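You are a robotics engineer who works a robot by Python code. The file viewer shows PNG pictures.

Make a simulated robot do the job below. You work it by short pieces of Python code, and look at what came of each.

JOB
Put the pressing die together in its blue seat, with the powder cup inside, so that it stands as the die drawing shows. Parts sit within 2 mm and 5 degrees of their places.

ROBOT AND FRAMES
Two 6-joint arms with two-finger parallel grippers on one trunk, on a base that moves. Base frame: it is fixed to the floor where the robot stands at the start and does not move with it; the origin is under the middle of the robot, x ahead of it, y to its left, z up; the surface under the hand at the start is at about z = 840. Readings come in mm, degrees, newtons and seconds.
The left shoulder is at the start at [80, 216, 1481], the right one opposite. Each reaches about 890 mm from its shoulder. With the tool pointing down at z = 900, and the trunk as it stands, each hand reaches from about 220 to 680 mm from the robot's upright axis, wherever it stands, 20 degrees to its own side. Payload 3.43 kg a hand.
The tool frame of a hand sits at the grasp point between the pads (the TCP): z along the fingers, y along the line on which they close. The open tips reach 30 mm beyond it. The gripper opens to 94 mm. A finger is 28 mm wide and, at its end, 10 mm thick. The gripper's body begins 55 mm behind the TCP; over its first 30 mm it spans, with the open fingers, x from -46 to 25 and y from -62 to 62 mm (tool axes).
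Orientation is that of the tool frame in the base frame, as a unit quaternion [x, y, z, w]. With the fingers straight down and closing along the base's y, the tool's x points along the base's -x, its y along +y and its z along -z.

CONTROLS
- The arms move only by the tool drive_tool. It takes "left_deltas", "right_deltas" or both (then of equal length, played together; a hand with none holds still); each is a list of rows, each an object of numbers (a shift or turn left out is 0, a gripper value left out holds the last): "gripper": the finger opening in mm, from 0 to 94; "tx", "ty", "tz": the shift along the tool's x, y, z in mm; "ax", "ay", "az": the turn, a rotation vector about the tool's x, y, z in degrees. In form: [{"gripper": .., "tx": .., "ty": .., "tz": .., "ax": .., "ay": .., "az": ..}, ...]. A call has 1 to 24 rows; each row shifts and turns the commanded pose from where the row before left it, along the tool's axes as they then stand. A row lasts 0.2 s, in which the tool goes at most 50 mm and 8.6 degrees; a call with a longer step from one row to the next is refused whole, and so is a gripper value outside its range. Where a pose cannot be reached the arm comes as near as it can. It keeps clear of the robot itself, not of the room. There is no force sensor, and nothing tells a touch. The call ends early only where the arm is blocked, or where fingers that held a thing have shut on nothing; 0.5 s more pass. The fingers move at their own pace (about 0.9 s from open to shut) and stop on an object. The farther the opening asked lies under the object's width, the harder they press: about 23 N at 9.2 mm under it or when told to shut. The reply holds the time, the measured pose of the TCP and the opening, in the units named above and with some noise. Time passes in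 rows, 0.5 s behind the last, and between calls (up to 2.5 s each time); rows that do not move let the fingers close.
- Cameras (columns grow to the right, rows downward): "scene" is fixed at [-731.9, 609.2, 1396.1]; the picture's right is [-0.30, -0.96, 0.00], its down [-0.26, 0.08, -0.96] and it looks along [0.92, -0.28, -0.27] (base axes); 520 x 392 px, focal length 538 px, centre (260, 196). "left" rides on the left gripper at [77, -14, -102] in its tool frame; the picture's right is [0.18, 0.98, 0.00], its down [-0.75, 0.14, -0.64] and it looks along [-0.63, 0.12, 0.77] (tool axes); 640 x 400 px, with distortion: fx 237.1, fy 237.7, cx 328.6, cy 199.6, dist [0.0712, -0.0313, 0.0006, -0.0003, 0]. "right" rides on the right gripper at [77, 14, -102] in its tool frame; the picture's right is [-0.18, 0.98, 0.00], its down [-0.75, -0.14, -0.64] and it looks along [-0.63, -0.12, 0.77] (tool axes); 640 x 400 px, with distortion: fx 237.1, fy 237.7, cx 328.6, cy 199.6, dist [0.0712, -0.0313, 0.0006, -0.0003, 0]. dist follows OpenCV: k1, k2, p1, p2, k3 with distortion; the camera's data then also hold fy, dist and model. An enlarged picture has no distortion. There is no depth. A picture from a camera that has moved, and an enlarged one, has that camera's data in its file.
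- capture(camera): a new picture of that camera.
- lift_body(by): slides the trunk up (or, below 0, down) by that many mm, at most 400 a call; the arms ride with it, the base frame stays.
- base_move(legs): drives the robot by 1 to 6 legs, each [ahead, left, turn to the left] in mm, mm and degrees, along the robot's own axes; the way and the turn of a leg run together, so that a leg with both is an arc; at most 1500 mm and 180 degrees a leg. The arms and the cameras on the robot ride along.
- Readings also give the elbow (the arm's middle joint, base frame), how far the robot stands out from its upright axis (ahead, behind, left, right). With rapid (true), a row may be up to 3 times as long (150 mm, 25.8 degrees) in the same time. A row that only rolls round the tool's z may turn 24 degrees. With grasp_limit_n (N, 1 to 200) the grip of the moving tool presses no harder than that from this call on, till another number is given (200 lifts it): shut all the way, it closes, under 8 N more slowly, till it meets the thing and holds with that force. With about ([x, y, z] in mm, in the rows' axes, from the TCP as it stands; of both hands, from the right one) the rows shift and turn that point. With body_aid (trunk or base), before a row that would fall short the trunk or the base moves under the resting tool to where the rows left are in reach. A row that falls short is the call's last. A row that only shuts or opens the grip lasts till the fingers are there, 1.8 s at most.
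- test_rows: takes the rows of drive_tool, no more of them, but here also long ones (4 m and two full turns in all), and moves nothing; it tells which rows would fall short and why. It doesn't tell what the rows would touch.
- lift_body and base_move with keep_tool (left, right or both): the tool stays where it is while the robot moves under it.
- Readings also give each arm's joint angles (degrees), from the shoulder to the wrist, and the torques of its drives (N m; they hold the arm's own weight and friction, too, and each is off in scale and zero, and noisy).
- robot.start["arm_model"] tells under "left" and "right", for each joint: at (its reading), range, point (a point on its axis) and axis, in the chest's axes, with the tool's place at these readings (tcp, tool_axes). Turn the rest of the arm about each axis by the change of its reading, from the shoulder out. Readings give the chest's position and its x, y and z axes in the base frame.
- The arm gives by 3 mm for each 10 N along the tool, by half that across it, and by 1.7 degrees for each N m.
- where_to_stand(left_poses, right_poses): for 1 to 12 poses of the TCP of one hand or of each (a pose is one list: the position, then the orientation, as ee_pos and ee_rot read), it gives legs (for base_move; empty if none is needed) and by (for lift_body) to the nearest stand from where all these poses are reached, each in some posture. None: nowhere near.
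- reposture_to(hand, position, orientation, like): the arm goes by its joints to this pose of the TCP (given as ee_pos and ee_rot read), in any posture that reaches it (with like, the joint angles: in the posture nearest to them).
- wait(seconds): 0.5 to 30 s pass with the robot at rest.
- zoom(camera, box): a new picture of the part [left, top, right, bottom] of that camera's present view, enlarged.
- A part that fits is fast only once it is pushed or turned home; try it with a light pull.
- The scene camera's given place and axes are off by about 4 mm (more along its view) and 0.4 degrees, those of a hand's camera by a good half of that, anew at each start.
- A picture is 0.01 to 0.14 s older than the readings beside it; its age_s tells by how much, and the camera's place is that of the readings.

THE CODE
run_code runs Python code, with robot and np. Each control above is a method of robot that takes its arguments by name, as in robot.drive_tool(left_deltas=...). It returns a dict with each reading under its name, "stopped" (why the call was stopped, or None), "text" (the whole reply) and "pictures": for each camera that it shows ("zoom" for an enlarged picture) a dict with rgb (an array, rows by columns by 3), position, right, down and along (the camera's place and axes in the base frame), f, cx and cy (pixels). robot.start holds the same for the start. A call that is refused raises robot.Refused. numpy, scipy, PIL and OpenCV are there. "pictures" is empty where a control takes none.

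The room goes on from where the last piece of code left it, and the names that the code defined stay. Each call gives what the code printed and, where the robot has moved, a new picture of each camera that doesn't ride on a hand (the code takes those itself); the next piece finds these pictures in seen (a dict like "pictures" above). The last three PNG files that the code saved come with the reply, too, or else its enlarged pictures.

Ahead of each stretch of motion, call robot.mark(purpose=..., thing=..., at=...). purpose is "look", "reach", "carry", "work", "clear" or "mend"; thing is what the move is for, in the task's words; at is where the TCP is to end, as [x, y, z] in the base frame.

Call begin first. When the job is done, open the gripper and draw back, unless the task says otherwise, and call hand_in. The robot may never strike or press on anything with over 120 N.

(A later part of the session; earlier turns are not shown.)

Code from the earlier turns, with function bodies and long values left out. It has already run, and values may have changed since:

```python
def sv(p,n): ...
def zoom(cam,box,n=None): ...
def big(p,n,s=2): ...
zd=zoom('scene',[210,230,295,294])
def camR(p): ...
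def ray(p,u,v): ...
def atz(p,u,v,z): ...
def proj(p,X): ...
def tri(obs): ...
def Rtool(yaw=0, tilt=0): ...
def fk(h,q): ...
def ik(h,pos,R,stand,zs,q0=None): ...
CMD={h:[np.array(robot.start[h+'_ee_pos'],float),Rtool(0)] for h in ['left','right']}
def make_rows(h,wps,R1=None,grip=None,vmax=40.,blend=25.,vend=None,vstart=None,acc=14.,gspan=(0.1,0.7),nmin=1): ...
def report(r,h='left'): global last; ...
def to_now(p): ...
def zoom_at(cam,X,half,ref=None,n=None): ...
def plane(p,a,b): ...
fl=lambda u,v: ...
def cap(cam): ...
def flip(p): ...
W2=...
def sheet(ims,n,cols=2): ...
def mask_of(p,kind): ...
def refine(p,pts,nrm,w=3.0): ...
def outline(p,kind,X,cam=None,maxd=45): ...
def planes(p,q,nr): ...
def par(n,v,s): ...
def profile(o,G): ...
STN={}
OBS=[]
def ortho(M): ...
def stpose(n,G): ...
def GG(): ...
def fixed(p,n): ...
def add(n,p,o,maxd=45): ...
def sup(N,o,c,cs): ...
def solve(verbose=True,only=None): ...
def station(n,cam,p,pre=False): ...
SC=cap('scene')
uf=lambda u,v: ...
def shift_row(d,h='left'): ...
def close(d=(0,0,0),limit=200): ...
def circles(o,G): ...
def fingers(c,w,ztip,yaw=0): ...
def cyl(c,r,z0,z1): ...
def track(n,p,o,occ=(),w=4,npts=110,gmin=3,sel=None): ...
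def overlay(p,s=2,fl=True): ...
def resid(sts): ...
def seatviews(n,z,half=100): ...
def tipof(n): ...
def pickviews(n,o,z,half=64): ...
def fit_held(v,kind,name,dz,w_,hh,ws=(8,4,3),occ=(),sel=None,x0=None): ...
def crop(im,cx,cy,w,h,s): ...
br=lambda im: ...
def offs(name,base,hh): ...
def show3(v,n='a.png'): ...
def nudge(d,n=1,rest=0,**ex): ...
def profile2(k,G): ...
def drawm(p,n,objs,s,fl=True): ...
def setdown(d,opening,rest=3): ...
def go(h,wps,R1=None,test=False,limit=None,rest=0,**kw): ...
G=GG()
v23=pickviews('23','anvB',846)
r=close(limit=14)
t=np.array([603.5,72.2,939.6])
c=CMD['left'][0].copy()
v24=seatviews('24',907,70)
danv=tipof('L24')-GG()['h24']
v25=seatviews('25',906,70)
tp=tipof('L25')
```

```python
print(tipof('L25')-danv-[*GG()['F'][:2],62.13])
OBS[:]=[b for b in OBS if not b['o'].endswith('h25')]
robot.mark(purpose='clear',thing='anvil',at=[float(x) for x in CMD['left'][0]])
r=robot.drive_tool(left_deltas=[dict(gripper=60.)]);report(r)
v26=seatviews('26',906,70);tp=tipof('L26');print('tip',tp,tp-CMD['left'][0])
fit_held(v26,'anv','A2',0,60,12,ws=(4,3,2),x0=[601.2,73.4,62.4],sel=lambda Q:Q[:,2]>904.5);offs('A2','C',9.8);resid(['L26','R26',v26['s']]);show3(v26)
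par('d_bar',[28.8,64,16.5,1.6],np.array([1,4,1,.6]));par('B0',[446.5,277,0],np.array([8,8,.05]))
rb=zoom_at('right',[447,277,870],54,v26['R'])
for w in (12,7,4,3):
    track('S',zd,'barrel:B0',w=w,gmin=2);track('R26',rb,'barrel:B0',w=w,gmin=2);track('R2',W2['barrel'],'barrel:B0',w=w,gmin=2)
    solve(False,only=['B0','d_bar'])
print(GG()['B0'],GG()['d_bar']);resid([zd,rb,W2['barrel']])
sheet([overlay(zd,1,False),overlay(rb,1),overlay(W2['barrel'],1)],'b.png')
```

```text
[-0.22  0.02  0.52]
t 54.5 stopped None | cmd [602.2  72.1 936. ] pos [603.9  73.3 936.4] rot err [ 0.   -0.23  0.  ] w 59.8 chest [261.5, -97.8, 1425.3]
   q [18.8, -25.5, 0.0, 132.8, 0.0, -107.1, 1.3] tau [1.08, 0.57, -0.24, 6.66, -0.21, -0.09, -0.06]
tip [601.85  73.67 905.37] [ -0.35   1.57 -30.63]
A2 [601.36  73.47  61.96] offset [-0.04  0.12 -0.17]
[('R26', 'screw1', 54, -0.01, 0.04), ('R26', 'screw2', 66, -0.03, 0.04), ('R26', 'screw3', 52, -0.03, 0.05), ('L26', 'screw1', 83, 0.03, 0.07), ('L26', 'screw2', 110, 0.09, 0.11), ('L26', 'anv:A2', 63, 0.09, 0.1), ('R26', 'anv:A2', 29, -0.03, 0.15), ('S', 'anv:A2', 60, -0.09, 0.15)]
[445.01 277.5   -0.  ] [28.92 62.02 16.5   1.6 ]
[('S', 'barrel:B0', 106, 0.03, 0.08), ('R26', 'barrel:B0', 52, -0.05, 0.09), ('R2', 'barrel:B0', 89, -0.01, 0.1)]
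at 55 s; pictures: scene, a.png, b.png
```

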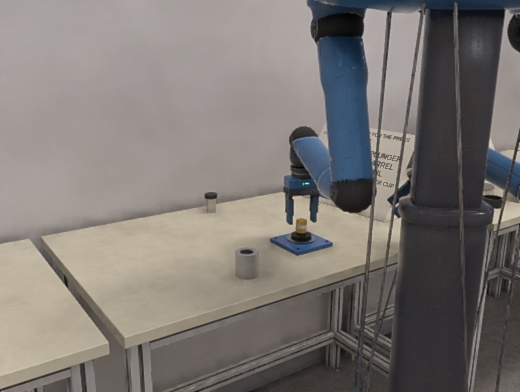

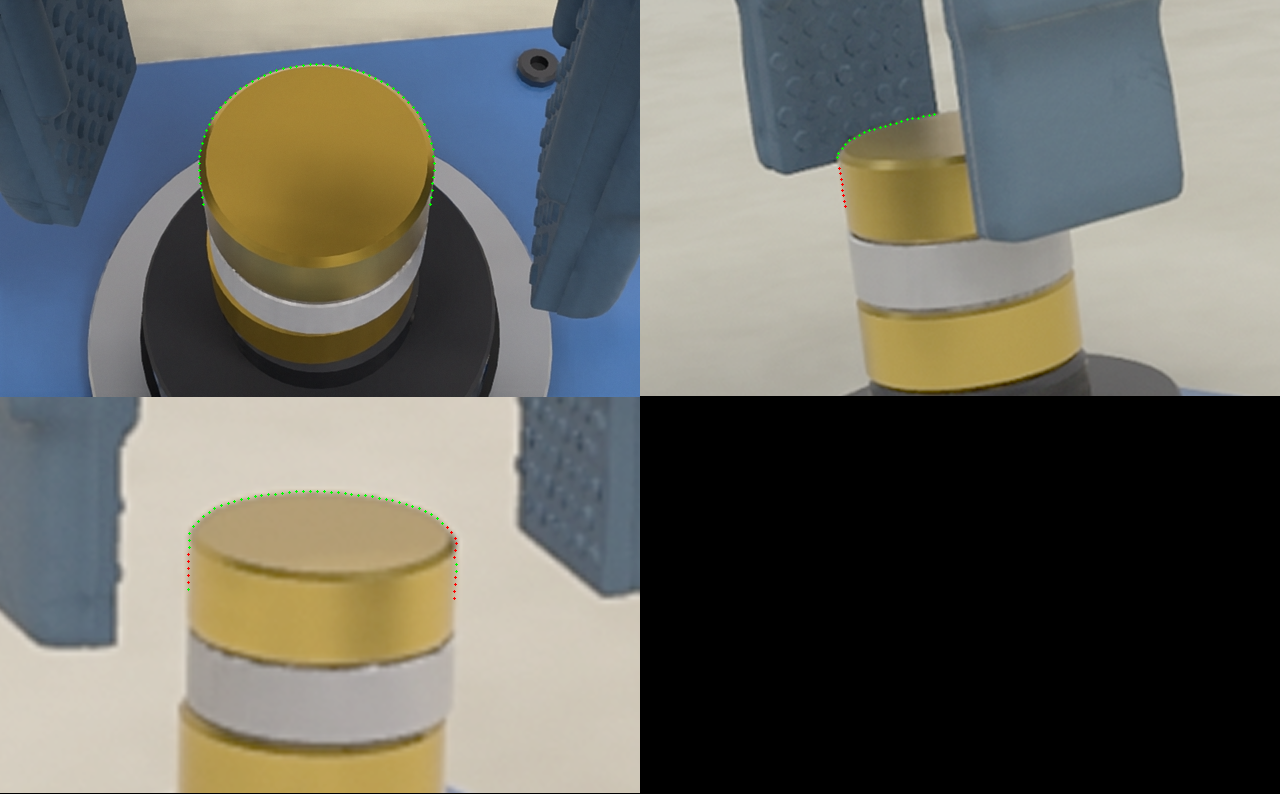

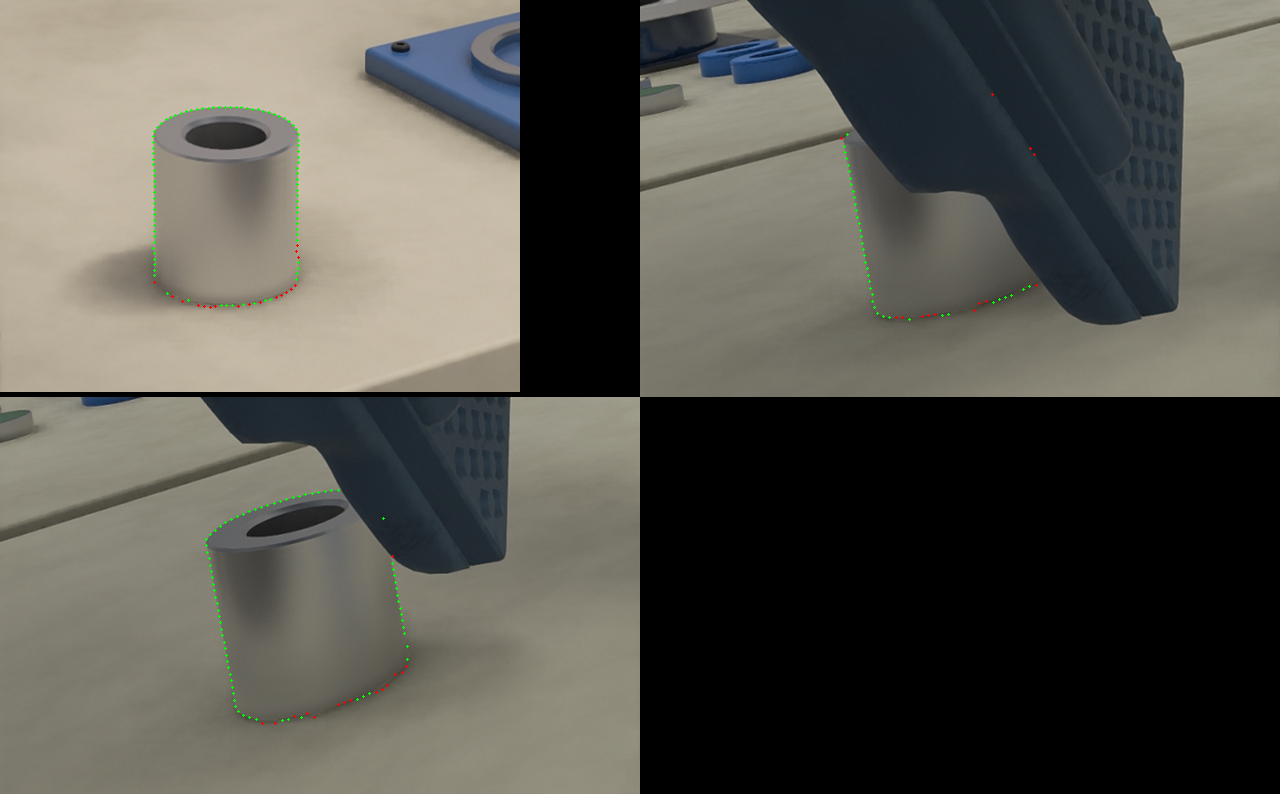

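```python
G=GG();t=np.array([G['B0'][0]+1.3,G['B0'][1]-1.8,887.5]);c=CMD['left'][0].copy()
kw=dict(grip=86,gspan=(.1,1),vmax=36,acc=8,blend=[20,60,24],vend=2.5)
wps=[c+[0,0,38],[540,195,974],[t[0],t[1],968],t]
r=go('left',wps,test=True,**kw)
if 'every row' in r['text']:
    robot.mark(purpose='reach',thing='barrel',at=[float(x) for x in t])
    go('left',wps,**kw)
    L=cap('left');station('L27','left',L);p27=zoom_at('left',[445,277.5,880],135,L);s27=zoom_at('scene',[445,277.5,875],44,fixed(SC,'S'))
    sheet([flip(p27),s27,flip(L)],'a.png')
```

```text
14 rows: left hand would fall short: row 3, 4, 5, 6, 7, 8, 9, 10, 11, 12, 13, 14 (row 3: the arm would meet the robot's body; short by 11.0 mm and 0.0 degrees; no clear posture reaches the last pose from here; it does with the base -71.0 mm ahead and -71.0 to the left; with body_aid the robot looks for a place from which the rows are in reach)
at 55 s; pictures: scene
```

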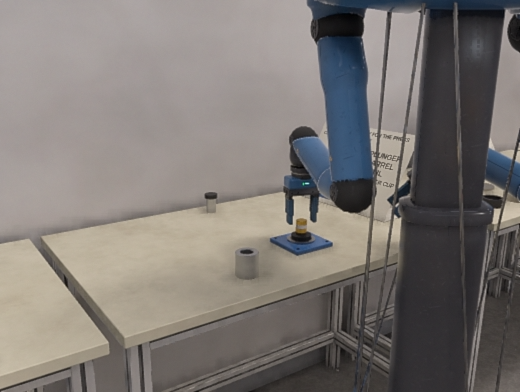

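```python
def test_poses(poses,h='left'):
    p0,R0=CMD[h];rows=[]
    for p,R in poses:
        d=R0.inv().apply(np.array(p,float)-p0);a=np.degrees((R0.inv()*R).as_rotvec())
        rows.append(dict(tx=float(d[0]),ty=float(d[1]),tz=float(d[2]),ax=float(a[0]),ay=float(a[1]),az=float(a[2])));p0,R0=np.array(p,float),R
    return robot.test_rows(**{h+'_deltas':rows})['text']
c=CMD['left'][0].copy()
for tilt in (8,12,16,20):
  for yaw in (-55,-70):
    R=Rtool(yaw,tilt);Rm=Rtool(yaw/2,tilt)
    s=test_poses([(c+[0,0,30],Rtool(0)),([650,200,966],Rtool(yaw/4,tilt/2)),([580,330,966],Rm),([446,276,950],R),([446,276,888],R),([446,276,930],R),([580,320,975],Rm),([660,180,975],Rtool(yaw/4,tilt)),([603,72,975],Rtool(0,tilt)),([603,72,918],Rtool(0,tilt))])
    print(tilt,yaw,s[:170])
```

```text
8 -55 left hand would fall short: row 2, 3, 4, 5, 6, 7, 8, 9, 10 (row 2: the arm would meet the robot's body; short by 124.0 mm and 13.0 degrees; no clear posture reaches the l
8 -70 left hand would fall short: row 2, 3, 4, 5, 6, 7, 8, 9, 10 (row 2: the arm would meet the robot's body; short by 124.0 mm and 16.0 degrees; no clear posture reaches the l
12 -55 left hand would fall short: row 2, 3, 4, 5, 6, 7, 8, 9, 10 (row 2: the arm would meet the robot's body; short by 125.0 mm and 14.0 degrees; no clear posture reaches the l
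12 -70 left hand would fall short: row 2, 3, 4, 5, 6, 7, 8, 9, 10 (row 2: the arm would meet the robot's body; short by 125.0 mm and 17.0 degrees; no clear posture reaches the l
16 -55 left hand would fall short: row 2, 3, 4, 5, 6, 7, 8, 9, 10 (row 2: the arm would meet the robot's body; short by 125.0 mm and 15.0 degrees; no clear posture reaches the l
16 -70 left hand would fall short: row 2, 3, 4, 5, 6, 7, 8, 9, 10 (row 2: the arm would meet the robot's body; short by 127.0 mm and 18.0 degrees; no clear posture reaches the l
20 -55 left hand would fall short: row 2, 3, 4, 5, 6, 7, 8, 9, 10 (row 2: the arm would meet the robot's body; short by 127.0 mm and 15.0 degrees; no clear posture reaches the l
20 -70 left hand would fall short: row 2, 3, 4, 5, 6, 7, 8, 9, 10 (row 2: the arm would meet the robot's body; short by 127.0 mm and 18.0 degrees; no clear posture reaches the l
at 55 s; pictures: scene
```

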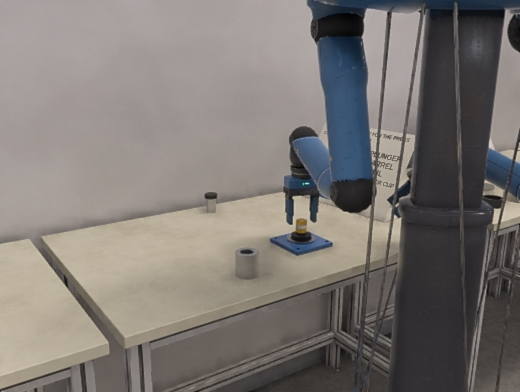

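```python
robot.mark(purpose='clear',thing='anvil',at=[602.2,72.1,981.])
r=robot.lift_body(by=45);CMD['left'][0]=CMD['left'][0]+[0,0,45];report(r)
assert r['left_ee_pos'][2]>972
robot.mark(purpose='reach',thing='barrel',at=[446.3,275.7,887.5])
r=robot.base_move(legs=[[-85.,-87.,0.]],keep_tool='left');report(r);print(r['text'])
```

```text
t 55.7 stopped None | cmd [602.2  72.1 981. ] pos [602.3  73.  980.7] rot err [ 0.   -0.23  0.  ] w 59.8 chest [261.9, -97.4, 1471.5]
   q [18.9, -25.5, 0.0, 132.7, 0.0, -106.9, 1.3] tau [1.1, -0.18, -0.27, 6.95, -0.17, -0.21, -0.15]
t 58.8 stopped None | cmd [602.2  72.1 981. ] pos [602.4  73.8 980.3] rot err [ 0.   -0.11  0.  ] w 59.8 chest [151.2, -148.6, 1472.2]
   q [29.2, -6.6, 0.0, 117.7, 0.1, -110.9, -9.0] tau [0.77, 5.85, -0.25, 7.09, -0.18, -0.07, -0.06]
t: 58.8
left_ee_pos: [602.4, 73.8, 980.3]
left_ee_rot: [0.0, 1.0, 0.0, 0.001]
left_width: 59.8
left_joint angles: [29.2, -6.6, 0.0, 117.7, 0.1, -110.9, -9.0]
left_joint torques: [0.77, 5.85, -0.25, 7.09, -0.18, -0.07, -0.06]
left_elbow: [294.6, 26.6, 1107.5]
right_ee_pos: [375.7, -218.4, 1024.8]
right_ee_rot: [-0.51, 0.771, 0.21, 0.32]
right_width: 94.0
right_joint angles: [-29.2, -30.0, 0.0, 132.4, 37.6, -77.5, -57.9]
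right_joint torques: [-2.19, 1.12, 0.23, 6.36, 0.93, 0.43, 0.04]
right_elbow: [4.7, -402.5, 1138.9]
trunk travel left (down, up): [-802.0, 38.0]
robot x, y, heading: [150.0, -148.9, -20.2]
stands out: [399.0, 393.0, 418.0, 358.0]
chest position: [151.2, -148.6, 1472.2]
chest axes: [[0.9392, -0.3434, -0.0005], [0.3434, 0.9392, -0.0003], [0.0006, 0.0001, 1.0]]
at 59 s; pictures: scene
```

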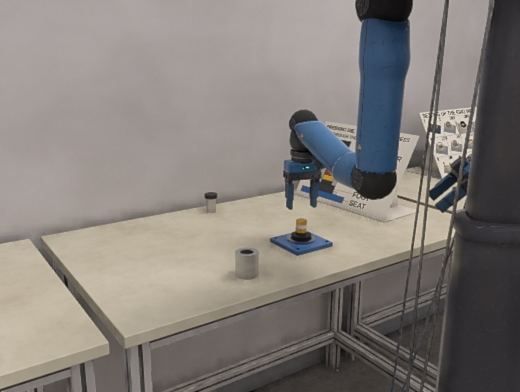

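```python
def station(n,cam,p,pre=False):
    STN[n]=(cam,np.array(p['position'],float),ortho(camR(p)),pre);par('s_'+n,[0]*6,np.array([2,2,1,.1,.1,.15]))
def seatviews(n,z,half=100,ks=(1,2)):
    L=cap('left');R=cap('right');station('L'+n,'left',L);station('R'+n,'right',R);G=GG()
    v=dict(n=n,L=L,R=R,p=zoom_at('left',[600,74,z],half,L),s=zoom_at('scene',[618,68,z],44,SC),rz=zoom_at('right',[602,74,min(z,895)],56,R))
    v['r']=v['rz']
    for k in (1,2,3): add('R'+n,v['r'],'screw%d'%k,25)
    for k in ks: add('L'+n,zoom_at('left',[*circles('screw%d'%k,G)[0],855],54,L),'screw%d'%k,70)
    solve(False,only=['s_L'+n,'s_R'+n]);return v
v28=seatviews('28',890,70,ks=(0,1,2,3));tp=tipof('L28');print('tip',tp,tp-CMD['left'][0],GG()['s_L28'],GG()['s_R28']);resid(['L28','R28'])
sheet([flip(v28['L']),flip(v28['R']),flip(v28['p']),overlay(v28['rz'],1)],'a.png')
G=GG();t=np.array([G['B0'][0]+1.3,G['B0'][1]-1.8,887.5]);c=CMD['left'][0].copy()
kw=dict(grip=86,gspan=(.1,1),vmax=36,acc=8,blend=[70,30],vend=2.5)
wps=[[565,215,975],[t[0],t[1],965],t]
r=go('left',wps,test=True,**kw)
print(test_poses([(w,Rtool(0)) for w in wps+[[t[0],t[1],985],[565,215,985],[603,72,985],[603,72,918]]]))
```

```text
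none L28 screw0
tip [599.73  75.68 950.31] [ -2.47   3.58 -30.69] [-0.34 -0.46 -0.1  -0.01  0.   -0.06] [-0.57 -0.42 -0.4  -0.03 -0.04  0.03]
[('R28', 'screw1', 51, 0.03, 0.05), ('R28', 'screw2', 59, -0.01, 0.04), ('R28', 'screw3', 50, -0.02, 0.06), ('L28', 'screw1', 84, -0.06, 0.06), ('L28', 'screw2', 93, 0.05, 0.08), ('L28', 'screw3', 109, -8.18, 8.18)]
14 rows: every row is in reach
every row is in reach
at 59 s; pictures: scene, a.png
```

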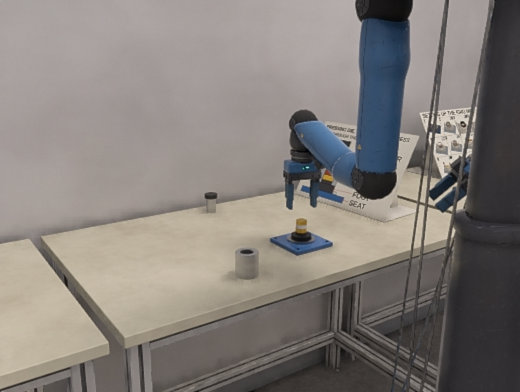

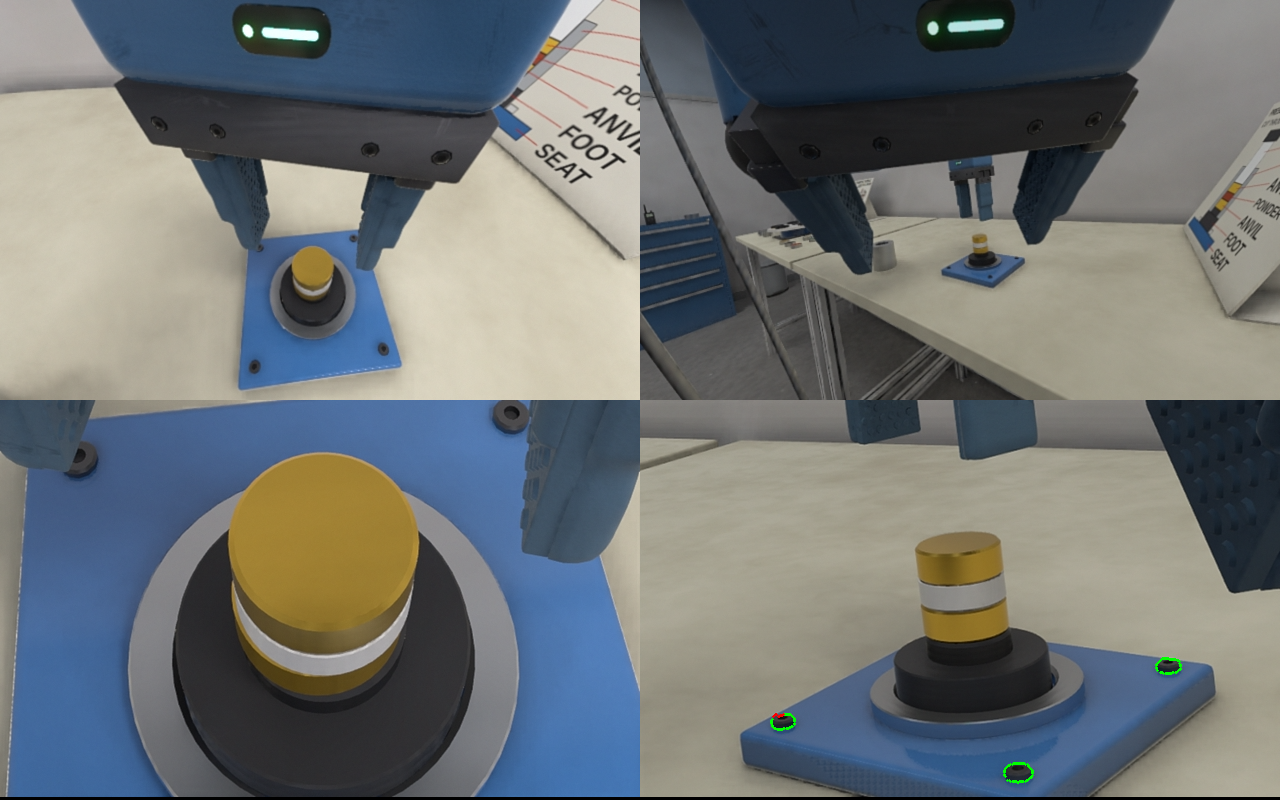

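```python
OBS[:]=[b for b in OBS if not(b['st']=='L28' and b['o']=='screw3')];solve(False,only=['s_L28']);print(tipof('L28')-CMD['left'][0])
t=np.array([G['B0'][0]+2.2,G['B0'][1]-3.0,887.3]);wps=[[565,215,975],[t[0],t[1],965],t]
robot.mark(purpose='reach',thing='barrel',at=[float(x) for x in t])
go('left',wps,**kw)
L=cap('left');station('L29','left',L);p29=zoom_at('left',[440,277.5,880],140,L);s29=zoom_at('scene',[445,277.5,875],44,fixed(SC,'S'));b29=zoom_at('left',[445,277.5,901],54,L)
for w in (12,6,3):
    tp=tipof('L29');track('L29',p29,'barrel:B0',[fingers(tp,86,tp[2])],w=w,gmin=2,sel=lambda Q:Q[:,0]<462);track('L29',p29,'bartop:B0',w=w,gmin=2,sel=lambda Q:Q[:,0]<435);solve(False,only=['s_L29'])
print('tip',tipof('L29'),GG()['B0']);resid(['L29'])
sheet([overlay(p29,1),s29,flip(b29),flip(L)],'a.png')
```

```text
[ -2.47   3.59 -30.68]
t 62.0 stopped None | cmd [447.21 274.5  887.3 ] pos [446.6 278.3 885.5] rot err [-0.11 -0.11  0.  ] w 86.3 chest [150.9, -149.0, 1470.2]
   q [80.0, -10.3, 0.0, 103.9, 0.2, -93.6, -59.9] tau [1.08, 5.3, -0.21, 7.14, -0.21, -0.01, -0.11]
tip [444.39 279.4  855.99] [445.01 277.5   -0.  ]
[('L29', 'barrel:B0', 84, 0.0, 0.07), ('L29', 'bartop:B0', 48, 0.01, 0.05)]
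at 62 s; pictures: scene, a.png
```

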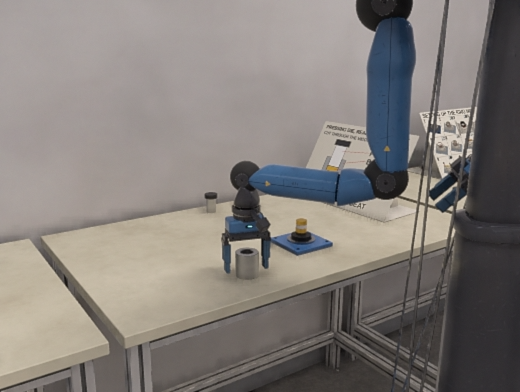

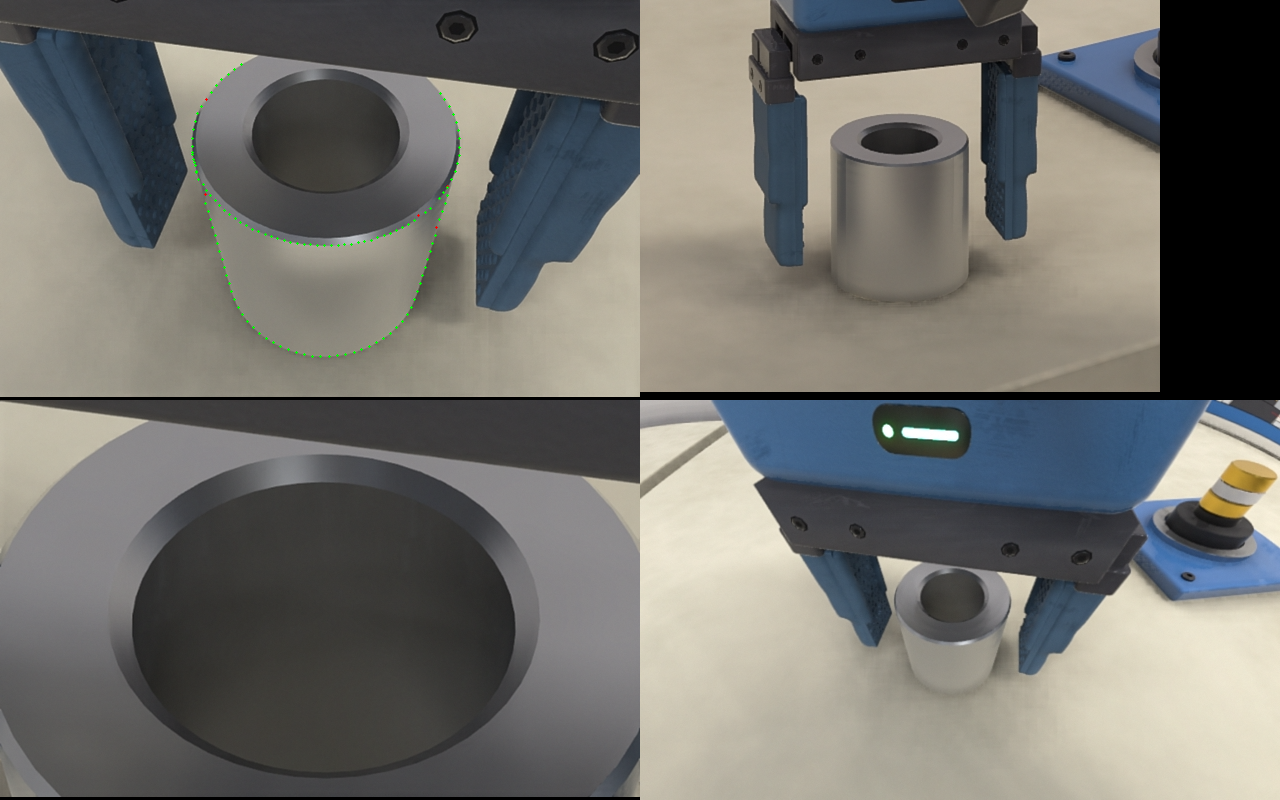

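```python
for w in (12,5,3):
    track('L29',b29,'bore:B0',w=w,gmin=2);solve(False,only=['d_bar','s_L29'])
print('d_bar',GG()['d_bar']);resid(['L29'])
r=close((0.6,-1.6,0),limit=200)
L=cap('left');station('L30','left',L);p30=zoom_at('left',[440,277.5,880],140,L);b30=zoom_at('left',[445,277.5,901],54,L)
for w in (12,6,3):
    tp=tipof('L30');track('L30',p30,'barrel:B0',[fingers(tp,57.5,tp[2])],w=w,gmin=2,sel=lambda Q:Q[:,0]<462);track('L30',p30,'bartop:B0',w=w,gmin=2,sel=lambda Q:Q[:,0]<435);track('L30',b30,'bore:B0',w=w*1.5,gmin=2);solve(False,only=['s_L30'])
dbar=tipof('L30')-GG()['B0'];print('tip',tipof('L30'),dbar,tipof('L30')-CMD['left'][0]);resid(['L30'])
sheet([overlay(p30,1),overlay(b30,1)],'a.png')
OBS[:]=[b for b in OBS if b['st']!='L30']
```

```text
d_bar [28.92 62.   16.56  1.94]
[('L29', 'barrel:B0', 84, -0.01, 0.08), ('L29', 'bartop:B0', 48, 0.03, 0.05), ('L29', 'bore:B0', 77, -0.01, 0.05)]
t 63.4 stopped None | cmd [447.81 272.9  887.3 ] pos [446.1 277.4 887.8] rot err [ 0.   -0.11  0.  ] w 58.3 chest [150.8, -149.1, 1470.2]
   q [79.7, -10.4, 0.0, 104.2, 0.1, -93.7, -59.6] tau [1.27, 5.47, -0.04, 6.22, 0.09, -0.44, -0.14]
tip [444.87 277.4  856.68] [ -0.14  -0.09 856.69] [ -2.94   4.51 -30.62]
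[('L30', 'barrel:B0', 57, 0.01, 0.07), ('L30', 'bartop:B0', 48, 0.0, 0.04), ('L30', 'bore:B0', 93, -0.0, 0.06)]
at 63 s; pictures: scene, a.png
```

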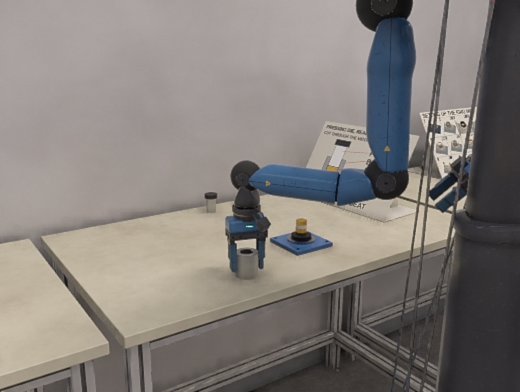

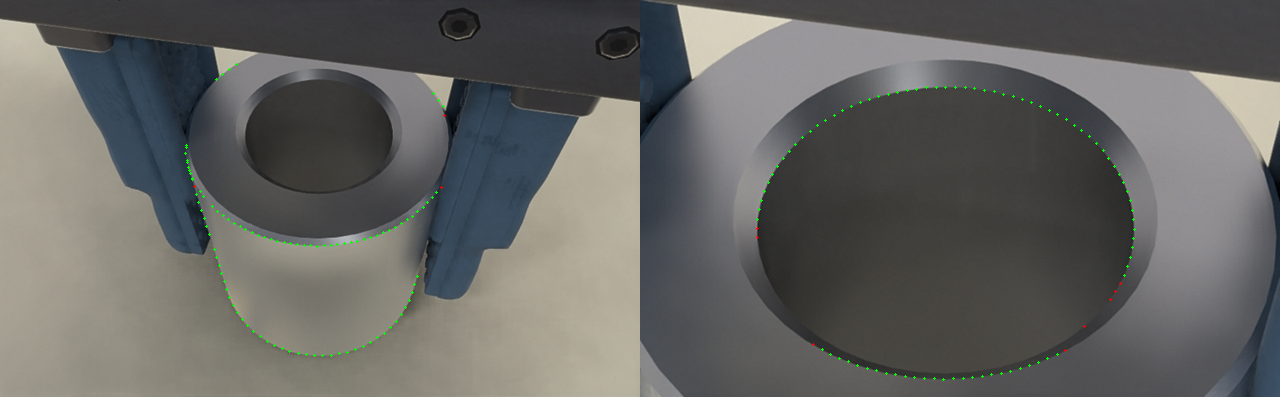

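```python
t=np.array([603.8,69.7,973.]);c=CMD['left'][0].copy()
robot.mark(purpose='carry',thing='barrel',at=[603.8,69.7,919.5])
go('left',[[c[0],c[1],990],[565,215,998],[t[0],t[1],998],t],vmax=30,acc=6,blend=[45,70,20],vend=2,rest=3)
def barviews(n,z):
    L=cap('left');R=cap('right');station('L'+n,'left',L);station('R'+n,'right',R);G=GG()
    v=dict(n=n,L=L,R=R,p=zoom_at('left',[596,74,z+30],140,L),b=zoom_at('left',[601.4,73.4,z+62],54,L),s=zoom_at('scene',[602,74,905],44,fixed(SC,'S')),rz=zoom_at('right',[602,74,905],62,R))
    v['r']=zoom_at('right',[602,74,870],54,R)
    for k in (1,2,3): add('R'+n,v['r'],'screw%d'%k,25)
    for k in (1,2): add('L'+n,zoom_at('left',[*circles('screw%d'%k,G)[0],855],54,L),'screw%d'%k,70)
    solve(False,only=['s_L'+n,'s_R'+n]);return v
def fit_bar(v,name,wd=58,x0=None):
    n=v['n'];tp=tipof('L'+n);par(name,tp-dbar if x0 is None else x0,5);F=fingers(tp,wd,tp[2]);print('by hand',tp-dbar,'map',tp-CMD['left'][0])
    for w in (8,4,2.5):
        c=GG()[name]
        track('L'+n,v['p'],'barrel:'+name,[F],w=min(w,4),gmin=2,sel=lambda Q:Q[:,0]<c[0]+17);track('L'+n,v['p'],'bartop:'+name,w=min(w,4),gmin=2,sel=lambda Q:Q[:,0]<c[0]-10)
        track('L'+n,v['b'],'bore:'+name,w=w,gmin=2,sel=lambda Q:Q[:,0]>c[0]-8)
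        track('R'+n,v['rz'],'barrel:'+name,[F],w=min(w,3),gmin=2,npts=160);track('S',v['s'],'barrel:'+name,[F],w=min(w,3),gmin=2,npts=160)
        solve(False,only=[name])
    G=GG();print(name,G[name],'off',G[name]-[*G['F'][:2],32]);resid(['L'+n,'R'+n,v['s']])
def showb(v): sheet([overlay(v['p'],1),overlay(v['b'],1),crop(overlay(v['rz'],2),640,400,640,780,1),crop(overlay(v['s'],3,False),780,590,640,900,1)],'a.png')
v31=barviews('31',923);fit_bar(v31,'h31');showb(v31)
```

```text
t 68.1 stopped None | cmd [603.8  69.7 973. ] pos [603.8  70.9 972.6] rot err [-0.11 -0.11  0.  ] w 58.4 chest [151.7, -149.1, 1471.4]
   q [28.3, -6.8, 0.0, 116.3, 0.1, -109.4, -8.2] tau [0.86, 9.18, -0.32, 9.34, -0.26, -0.18, -0.06]
by hand [601.39  71.71  84.26] map [ -2.55   1.92 -32.06]
h31 [601.26  71.71  84.55] off [-0.14 -1.64 52.55]
[('R31', 'screw1', 53, 0.01, 0.03), ('R31', 'screw2', 65, -0.03, 0.03), ('R31', 'screw3', 56, -0.04, 0.07), ('L31', 'screw1', 82, -0.04, 0.05), ('L31', 'screw2', 95, 0.06, 0.08), ('L31', 'barrel:h31', 61, 0.09, 0.09), ('L31', 'bartop:h31', 49, -0.02, 0.1), ('L31', 'bore:h31', 48, 0.07, 0.07), ('R31', 'barrel:h31', 94, 0.13, 0.51), ('S', 'barrel:h31', 105, 0.34, 0.43)]
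at 68 s; pictures: scene, a.png
```

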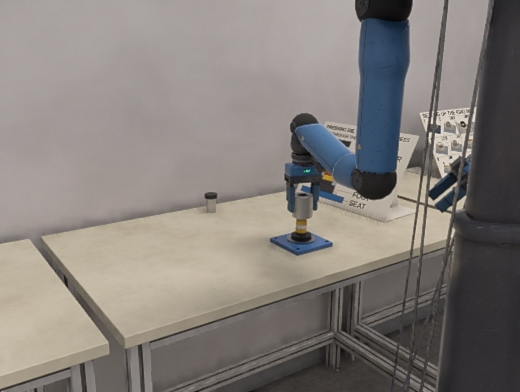

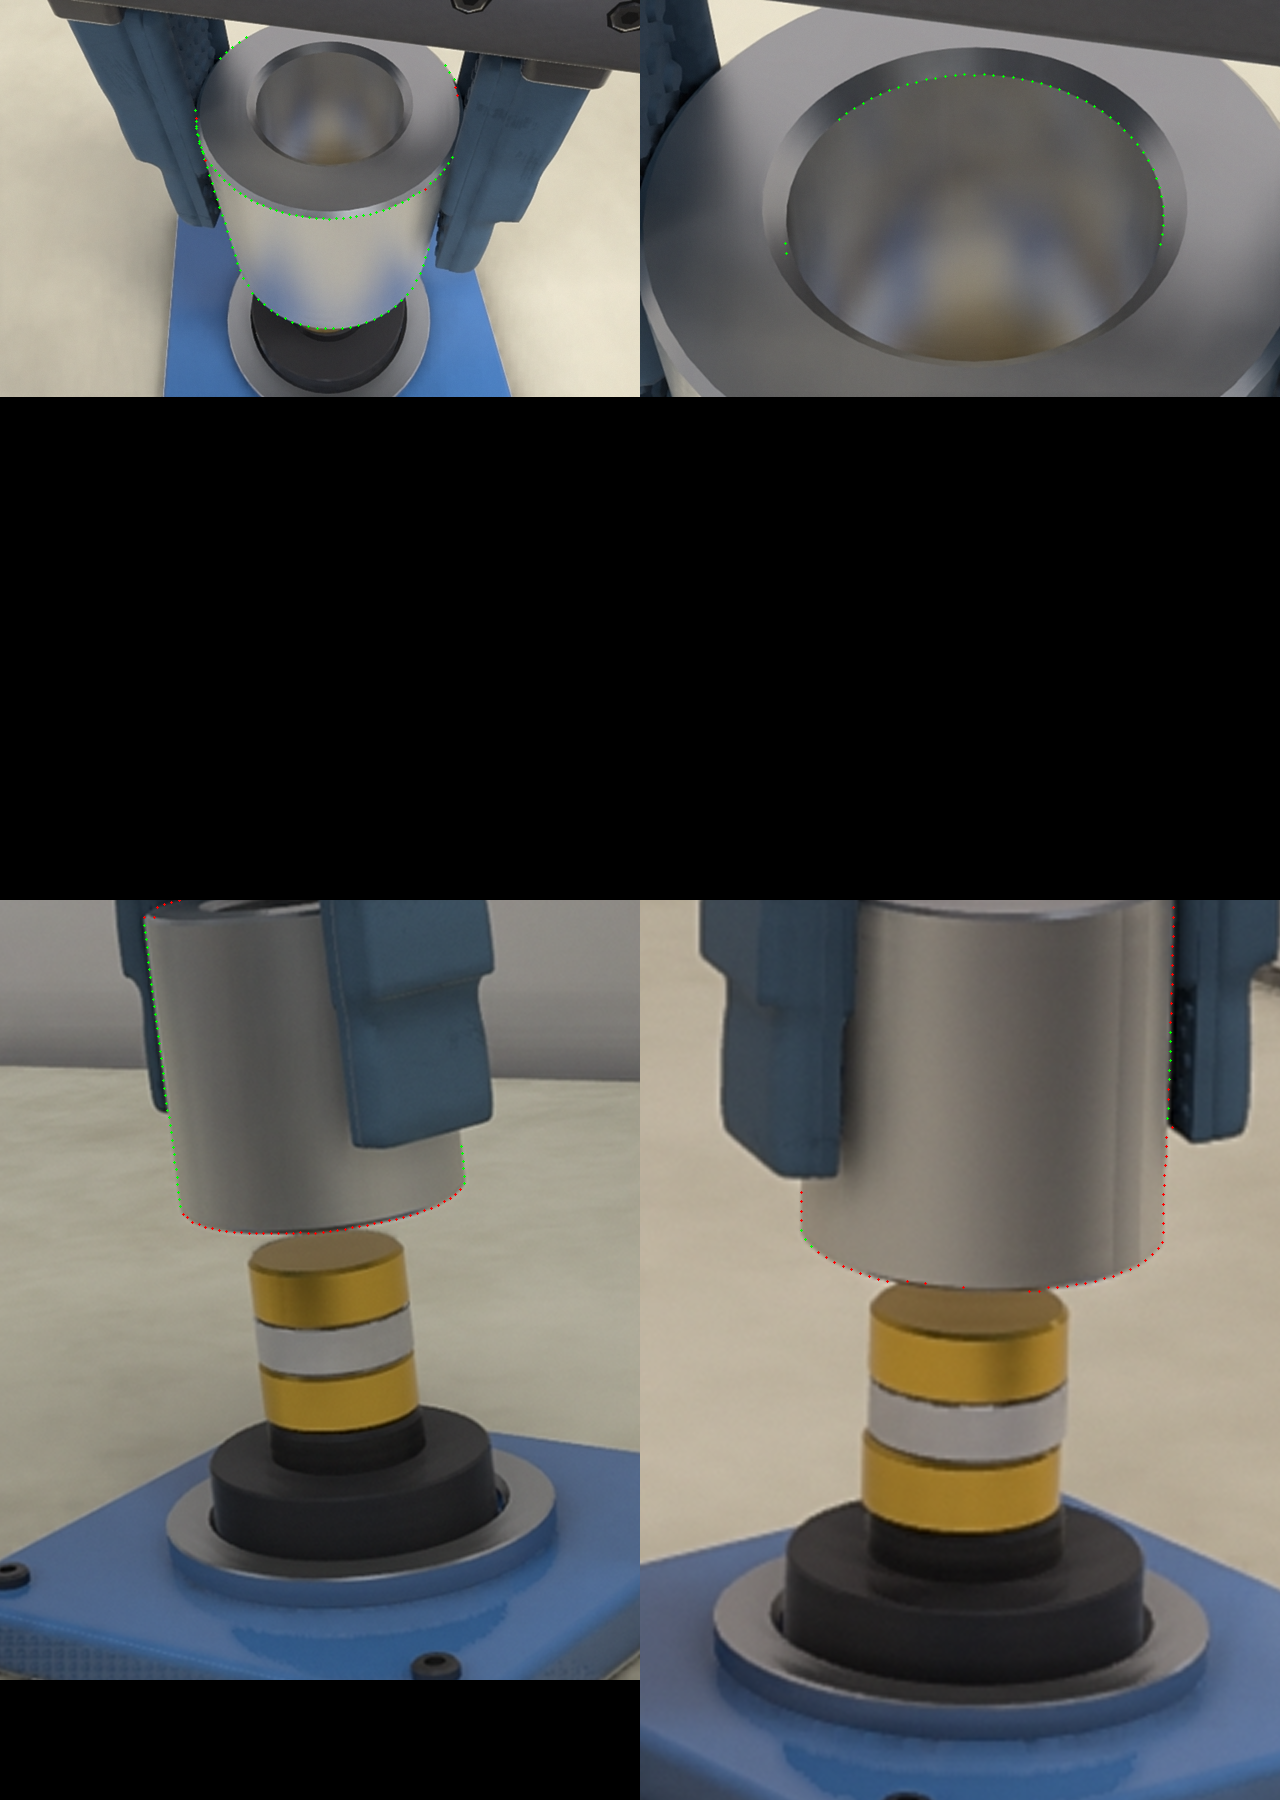

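```python
nudge([0.0,1.7,-10.0],3,rest=2)
def showb(v): sheet([crop(overlay(v['rz'],2),640,400,640,780,1),crop(overlay(v['s'],3,False),780,590,640,780,1),overlay(v['p'],1),overlay(v['b'],1)][:2],'a.png')
v32=barviews('32',913);fit_bar(v32,'h32');showb(v32)
```

```text
t 69.2 stopped None | cmd [603.8  71.4 963. ] pos [602.9  74.3 962.8] rot err [-0.11 -0.11  0.  ] w 58.4 chest [151.7, -149.1, 1471.4]
   q [29.0, -7.1, 0.0, 115.1, 0.1, -107.9, -8.9] tau [1.2, 8.27, -0.23, 9.61, -0.17, -0.1, -0.07]
by hand [601.05  75.03  76.42] map [ -2.89   3.54 -29.89]
h32 [600.96  75.08  76.64] off [-0.44  1.73 44.64]
[('R32', 'screw1', 55, 0.01, 0.04), ('R32', 'screw2', 64, -0.03, 0.04), ('R32', 'screw3', 55, -0.04, 0.06), ('L32', 'screw1', 88, -0.04, 0.05), ('L32', 'screw2', 102, 0.08, 0.1), ('L32', 'barrel:h32', 62, 0.06, 0.07), ('L32', 'bartop:h32', 49, 0.04, 0.09), ('L32', 'bore:h32', 52, 0.06, 0.06), ('R32', 'barrel:h32', 99, -0.09, 0.36), ('S', 'barrel:h32', 100, 0.15, 0.51)]
at 69 s; pictures: scene, a.png
```

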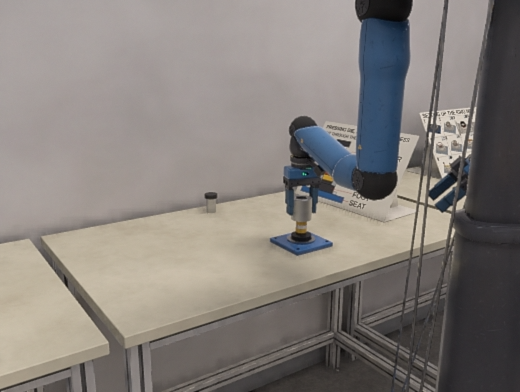

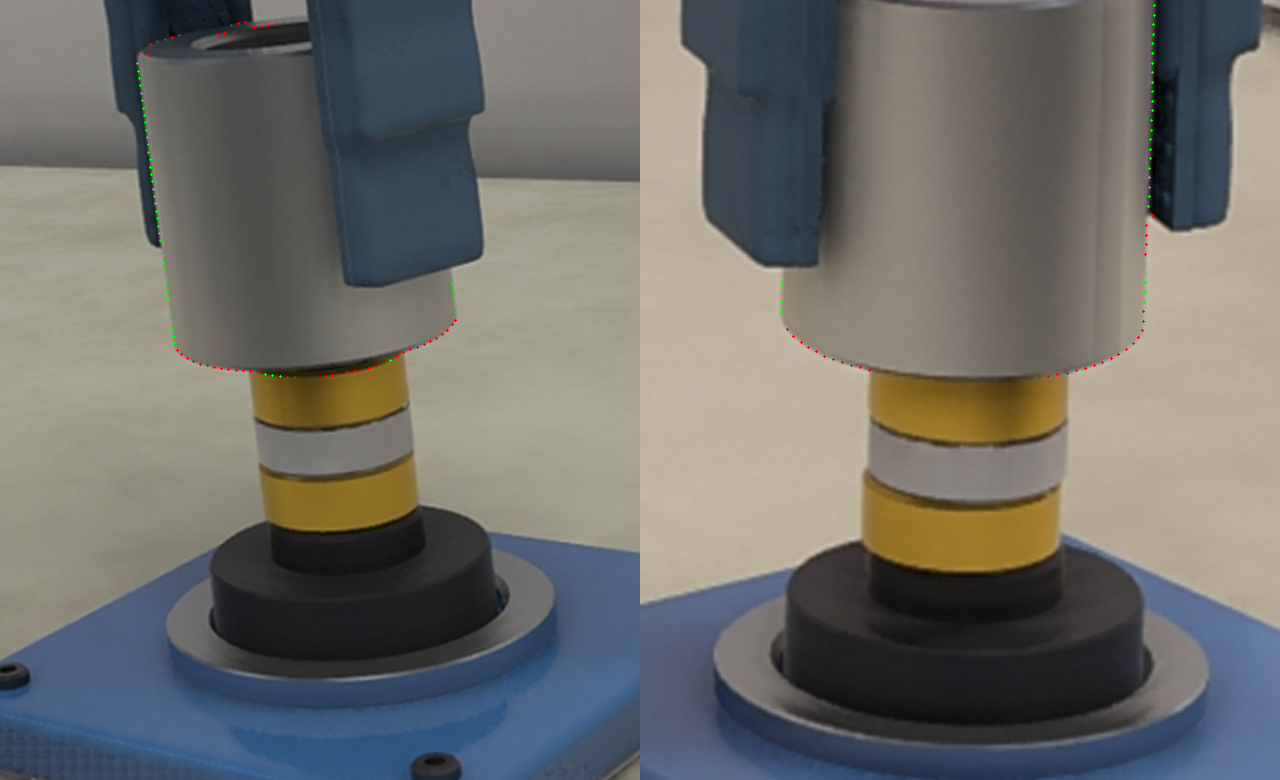

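```python
nudge([0.3,-0.95,-2.2],2,rest=2)
v33=barviews('33',913);fit_bar(v33,'h33');showb(v33)
```

```text
t 70.1 stopped None | cmd [604.1   70.45 960.8 ] pos [603.2  73.3 961.5] rot err [-0.11 -0.11  0.  ] w 58.4 chest [151.7, -149.1, 1471.4]
   q [28.9, -7.1, 0.0, 114.6, 0.1, -107.4, -8.8] tau [0.89, 9.03, -0.1, 9.47, -0.22, -0.13, -0.12]
by hand [601.62  74.71  73.9 ] map [ -2.62   4.17 -30.22]
h33 [601.51  74.76  74.15] off [ 0.11  1.41 42.15]
[('R33', 'screw1', 55, 0.02, 0.04), ('R33', 'screw2', 65, -0.03, 0.04), ('R33', 'screw3', 55, -0.04, 0.07), ('L33', 'screw1', 92, -0.04, 0.06), ('L33', 'screw2', 102, 0.07, 0.1), ('L33', 'barrel:h33', 62, 0.08, 0.09), ('L33', 'bartop:h33', 49, -0.03, 0.11), ('L33', 'bore:h33', 44, 0.06, 0.06), ('R33', 'barrel:h33', 97, 0.07, 0.5), ('S', 'barrel:h33', 98, 0.23, 0.5)]
at 70 s; pictures: scene, a.png
```

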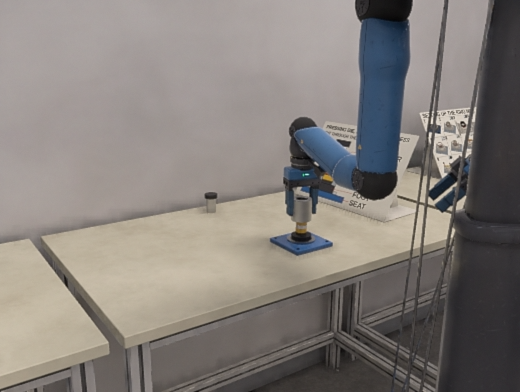

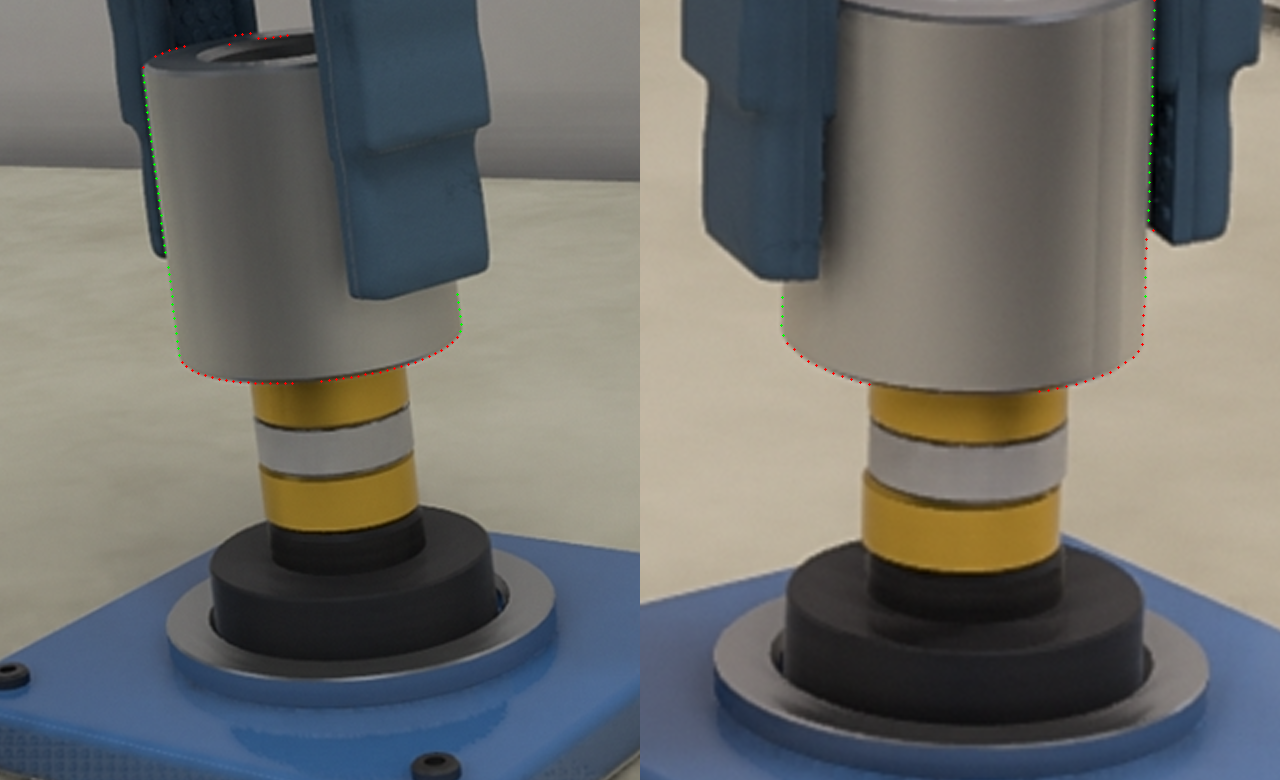

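```python
d1=np.array([0,-0.75,-1.0]);d2=np.array([0,0,-2.0])
r=robot.drive_tool(left_deltas=[shift_row(d1),shift_row(d2),shift_row(d2),{'tz':0.}]);CMD['left'][0]=CMD['left'][0]+d1+2*d2;report(r)
v34=barviews('34',908);fit_bar(v34,'h34');showb(v34)
```

```text
t 71.0 stopped None | cmd [604.1  69.7 955.8] pos [604.3  71.8 957.8] rot err [-0.23  0.    0.  ] w 58.4 chest [151.6, -149.0, 1471.4]
   q [28.5, -7.1, 0.0, 113.8, 0.1, -106.7, -8.4] tau [1.07, 8.69, -0.07, 9.51, -0.12, 0.0, -0.12]
by hand [602.39  72.94  69.79] map [ -1.86   3.14 -29.32]
h34 [602.16  73.09  70.53] off [ 0.76 -0.27 38.53]
[('R34', 'screw1', 54, 0.01, 0.05), ('R34', 'screw2', 65, -0.03, 0.04), ('R34', 'screw3', 55, -0.03, 0.06), ('L34', 'screw1', 94, -0.02, 0.06), ('L34', 'screw2', 106, 0.07, 0.1), ('L34', 'barrel:h34', 59, 0.1, 0.15), ('L34', 'bartop:h34', 47, -0.11, 0.2), ('L34', 'bore:h34', 38, 0.12, 0.12), ('R34', 'barrel:h34', 77, 0.08, 0.14), ('S', 'barrel:h34', 98, 0.15, 0.22)]
at 71 s; pictures: scene, a.png
```

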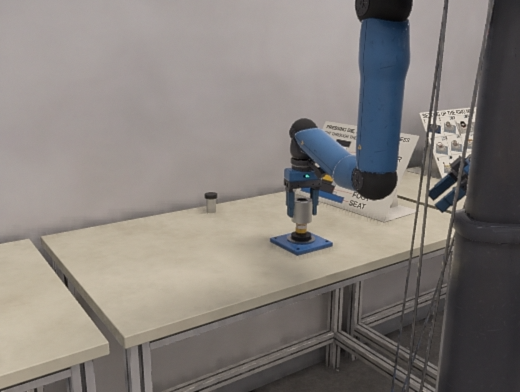

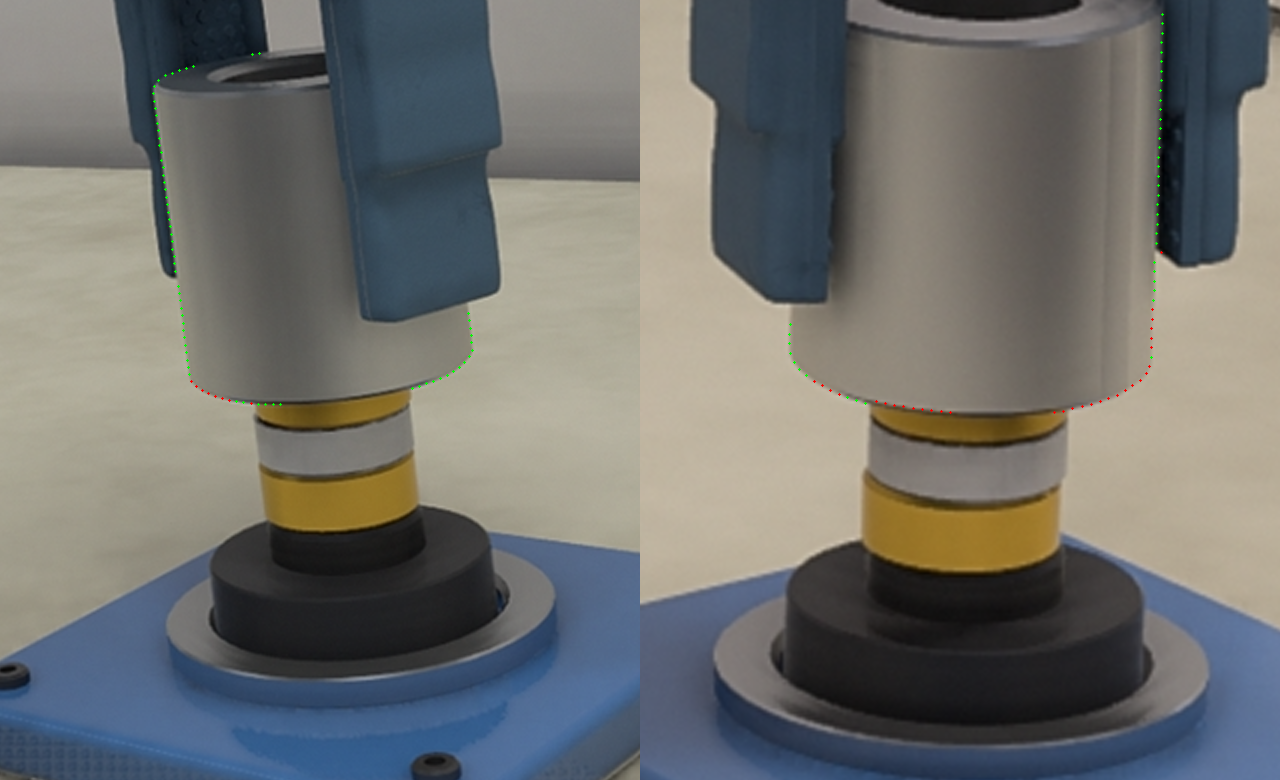

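```python
def steps(ds,rest=0,**ex):
    ds=[np.array(d,float) for d in ds]
    r=robot.drive_tool(left_deltas=[shift_row(d) for d in ds]+[{'tz':0.}]*rest,**ex);CMD['left'][0]=CMD['left'][0]+sum(ds);report(r);return r
steps([[-0.3,0.15,-2.5],[-0.2,0.1,-3],[0,0,-3],[0,0,-2.5],[0,0,-2]])
v35=barviews('35',896);fit_bar(v35,'h35');showb(v35)
```

```text
t 72.3 stopped None | cmd [603.6   69.95 942.8 ] pos [603.5  71.8 943.1] rot err [-0.23  0.    0.  ] w 58.4 chest [151.6, -149.1, 1471.4]
   q [28.7, -7.5, 0.0, 111.8, 0.1, -104.2, -8.6] tau [1.06, 8.18, -0.06, 9.45, -0.2, 0.01, -0.08]
by hand [601.49  73.73  56.08] map [ -2.25   3.68 -30.03]
h35 [601.45  73.72  56.19] off [ 0.05  0.37 24.19]
[('R35', 'screw1', 54, 0.01, 0.04), ('R35', 'screw2', 65, -0.02, 0.03), ('R35', 'screw3', 56, -0.03, 0.07), ('L35', 'screw1', 117, 0.02, 0.06), ('L35', 'screw2', 112, 0.1, 0.11), ('L35', 'barrel:h35', 62, 0.04, 0.05), ('L35', 'bartop:h35', 47, -0.02, 0.05), ('L35', 'bore:h35', 49, 0.03, 0.04), ('R35', 'barrel:h35', 86, -0.03, 0.14), ('S', 'barrel:h35', 105, 0.06, 0.63)]
at 72 s; pictures: scene, a.png
```

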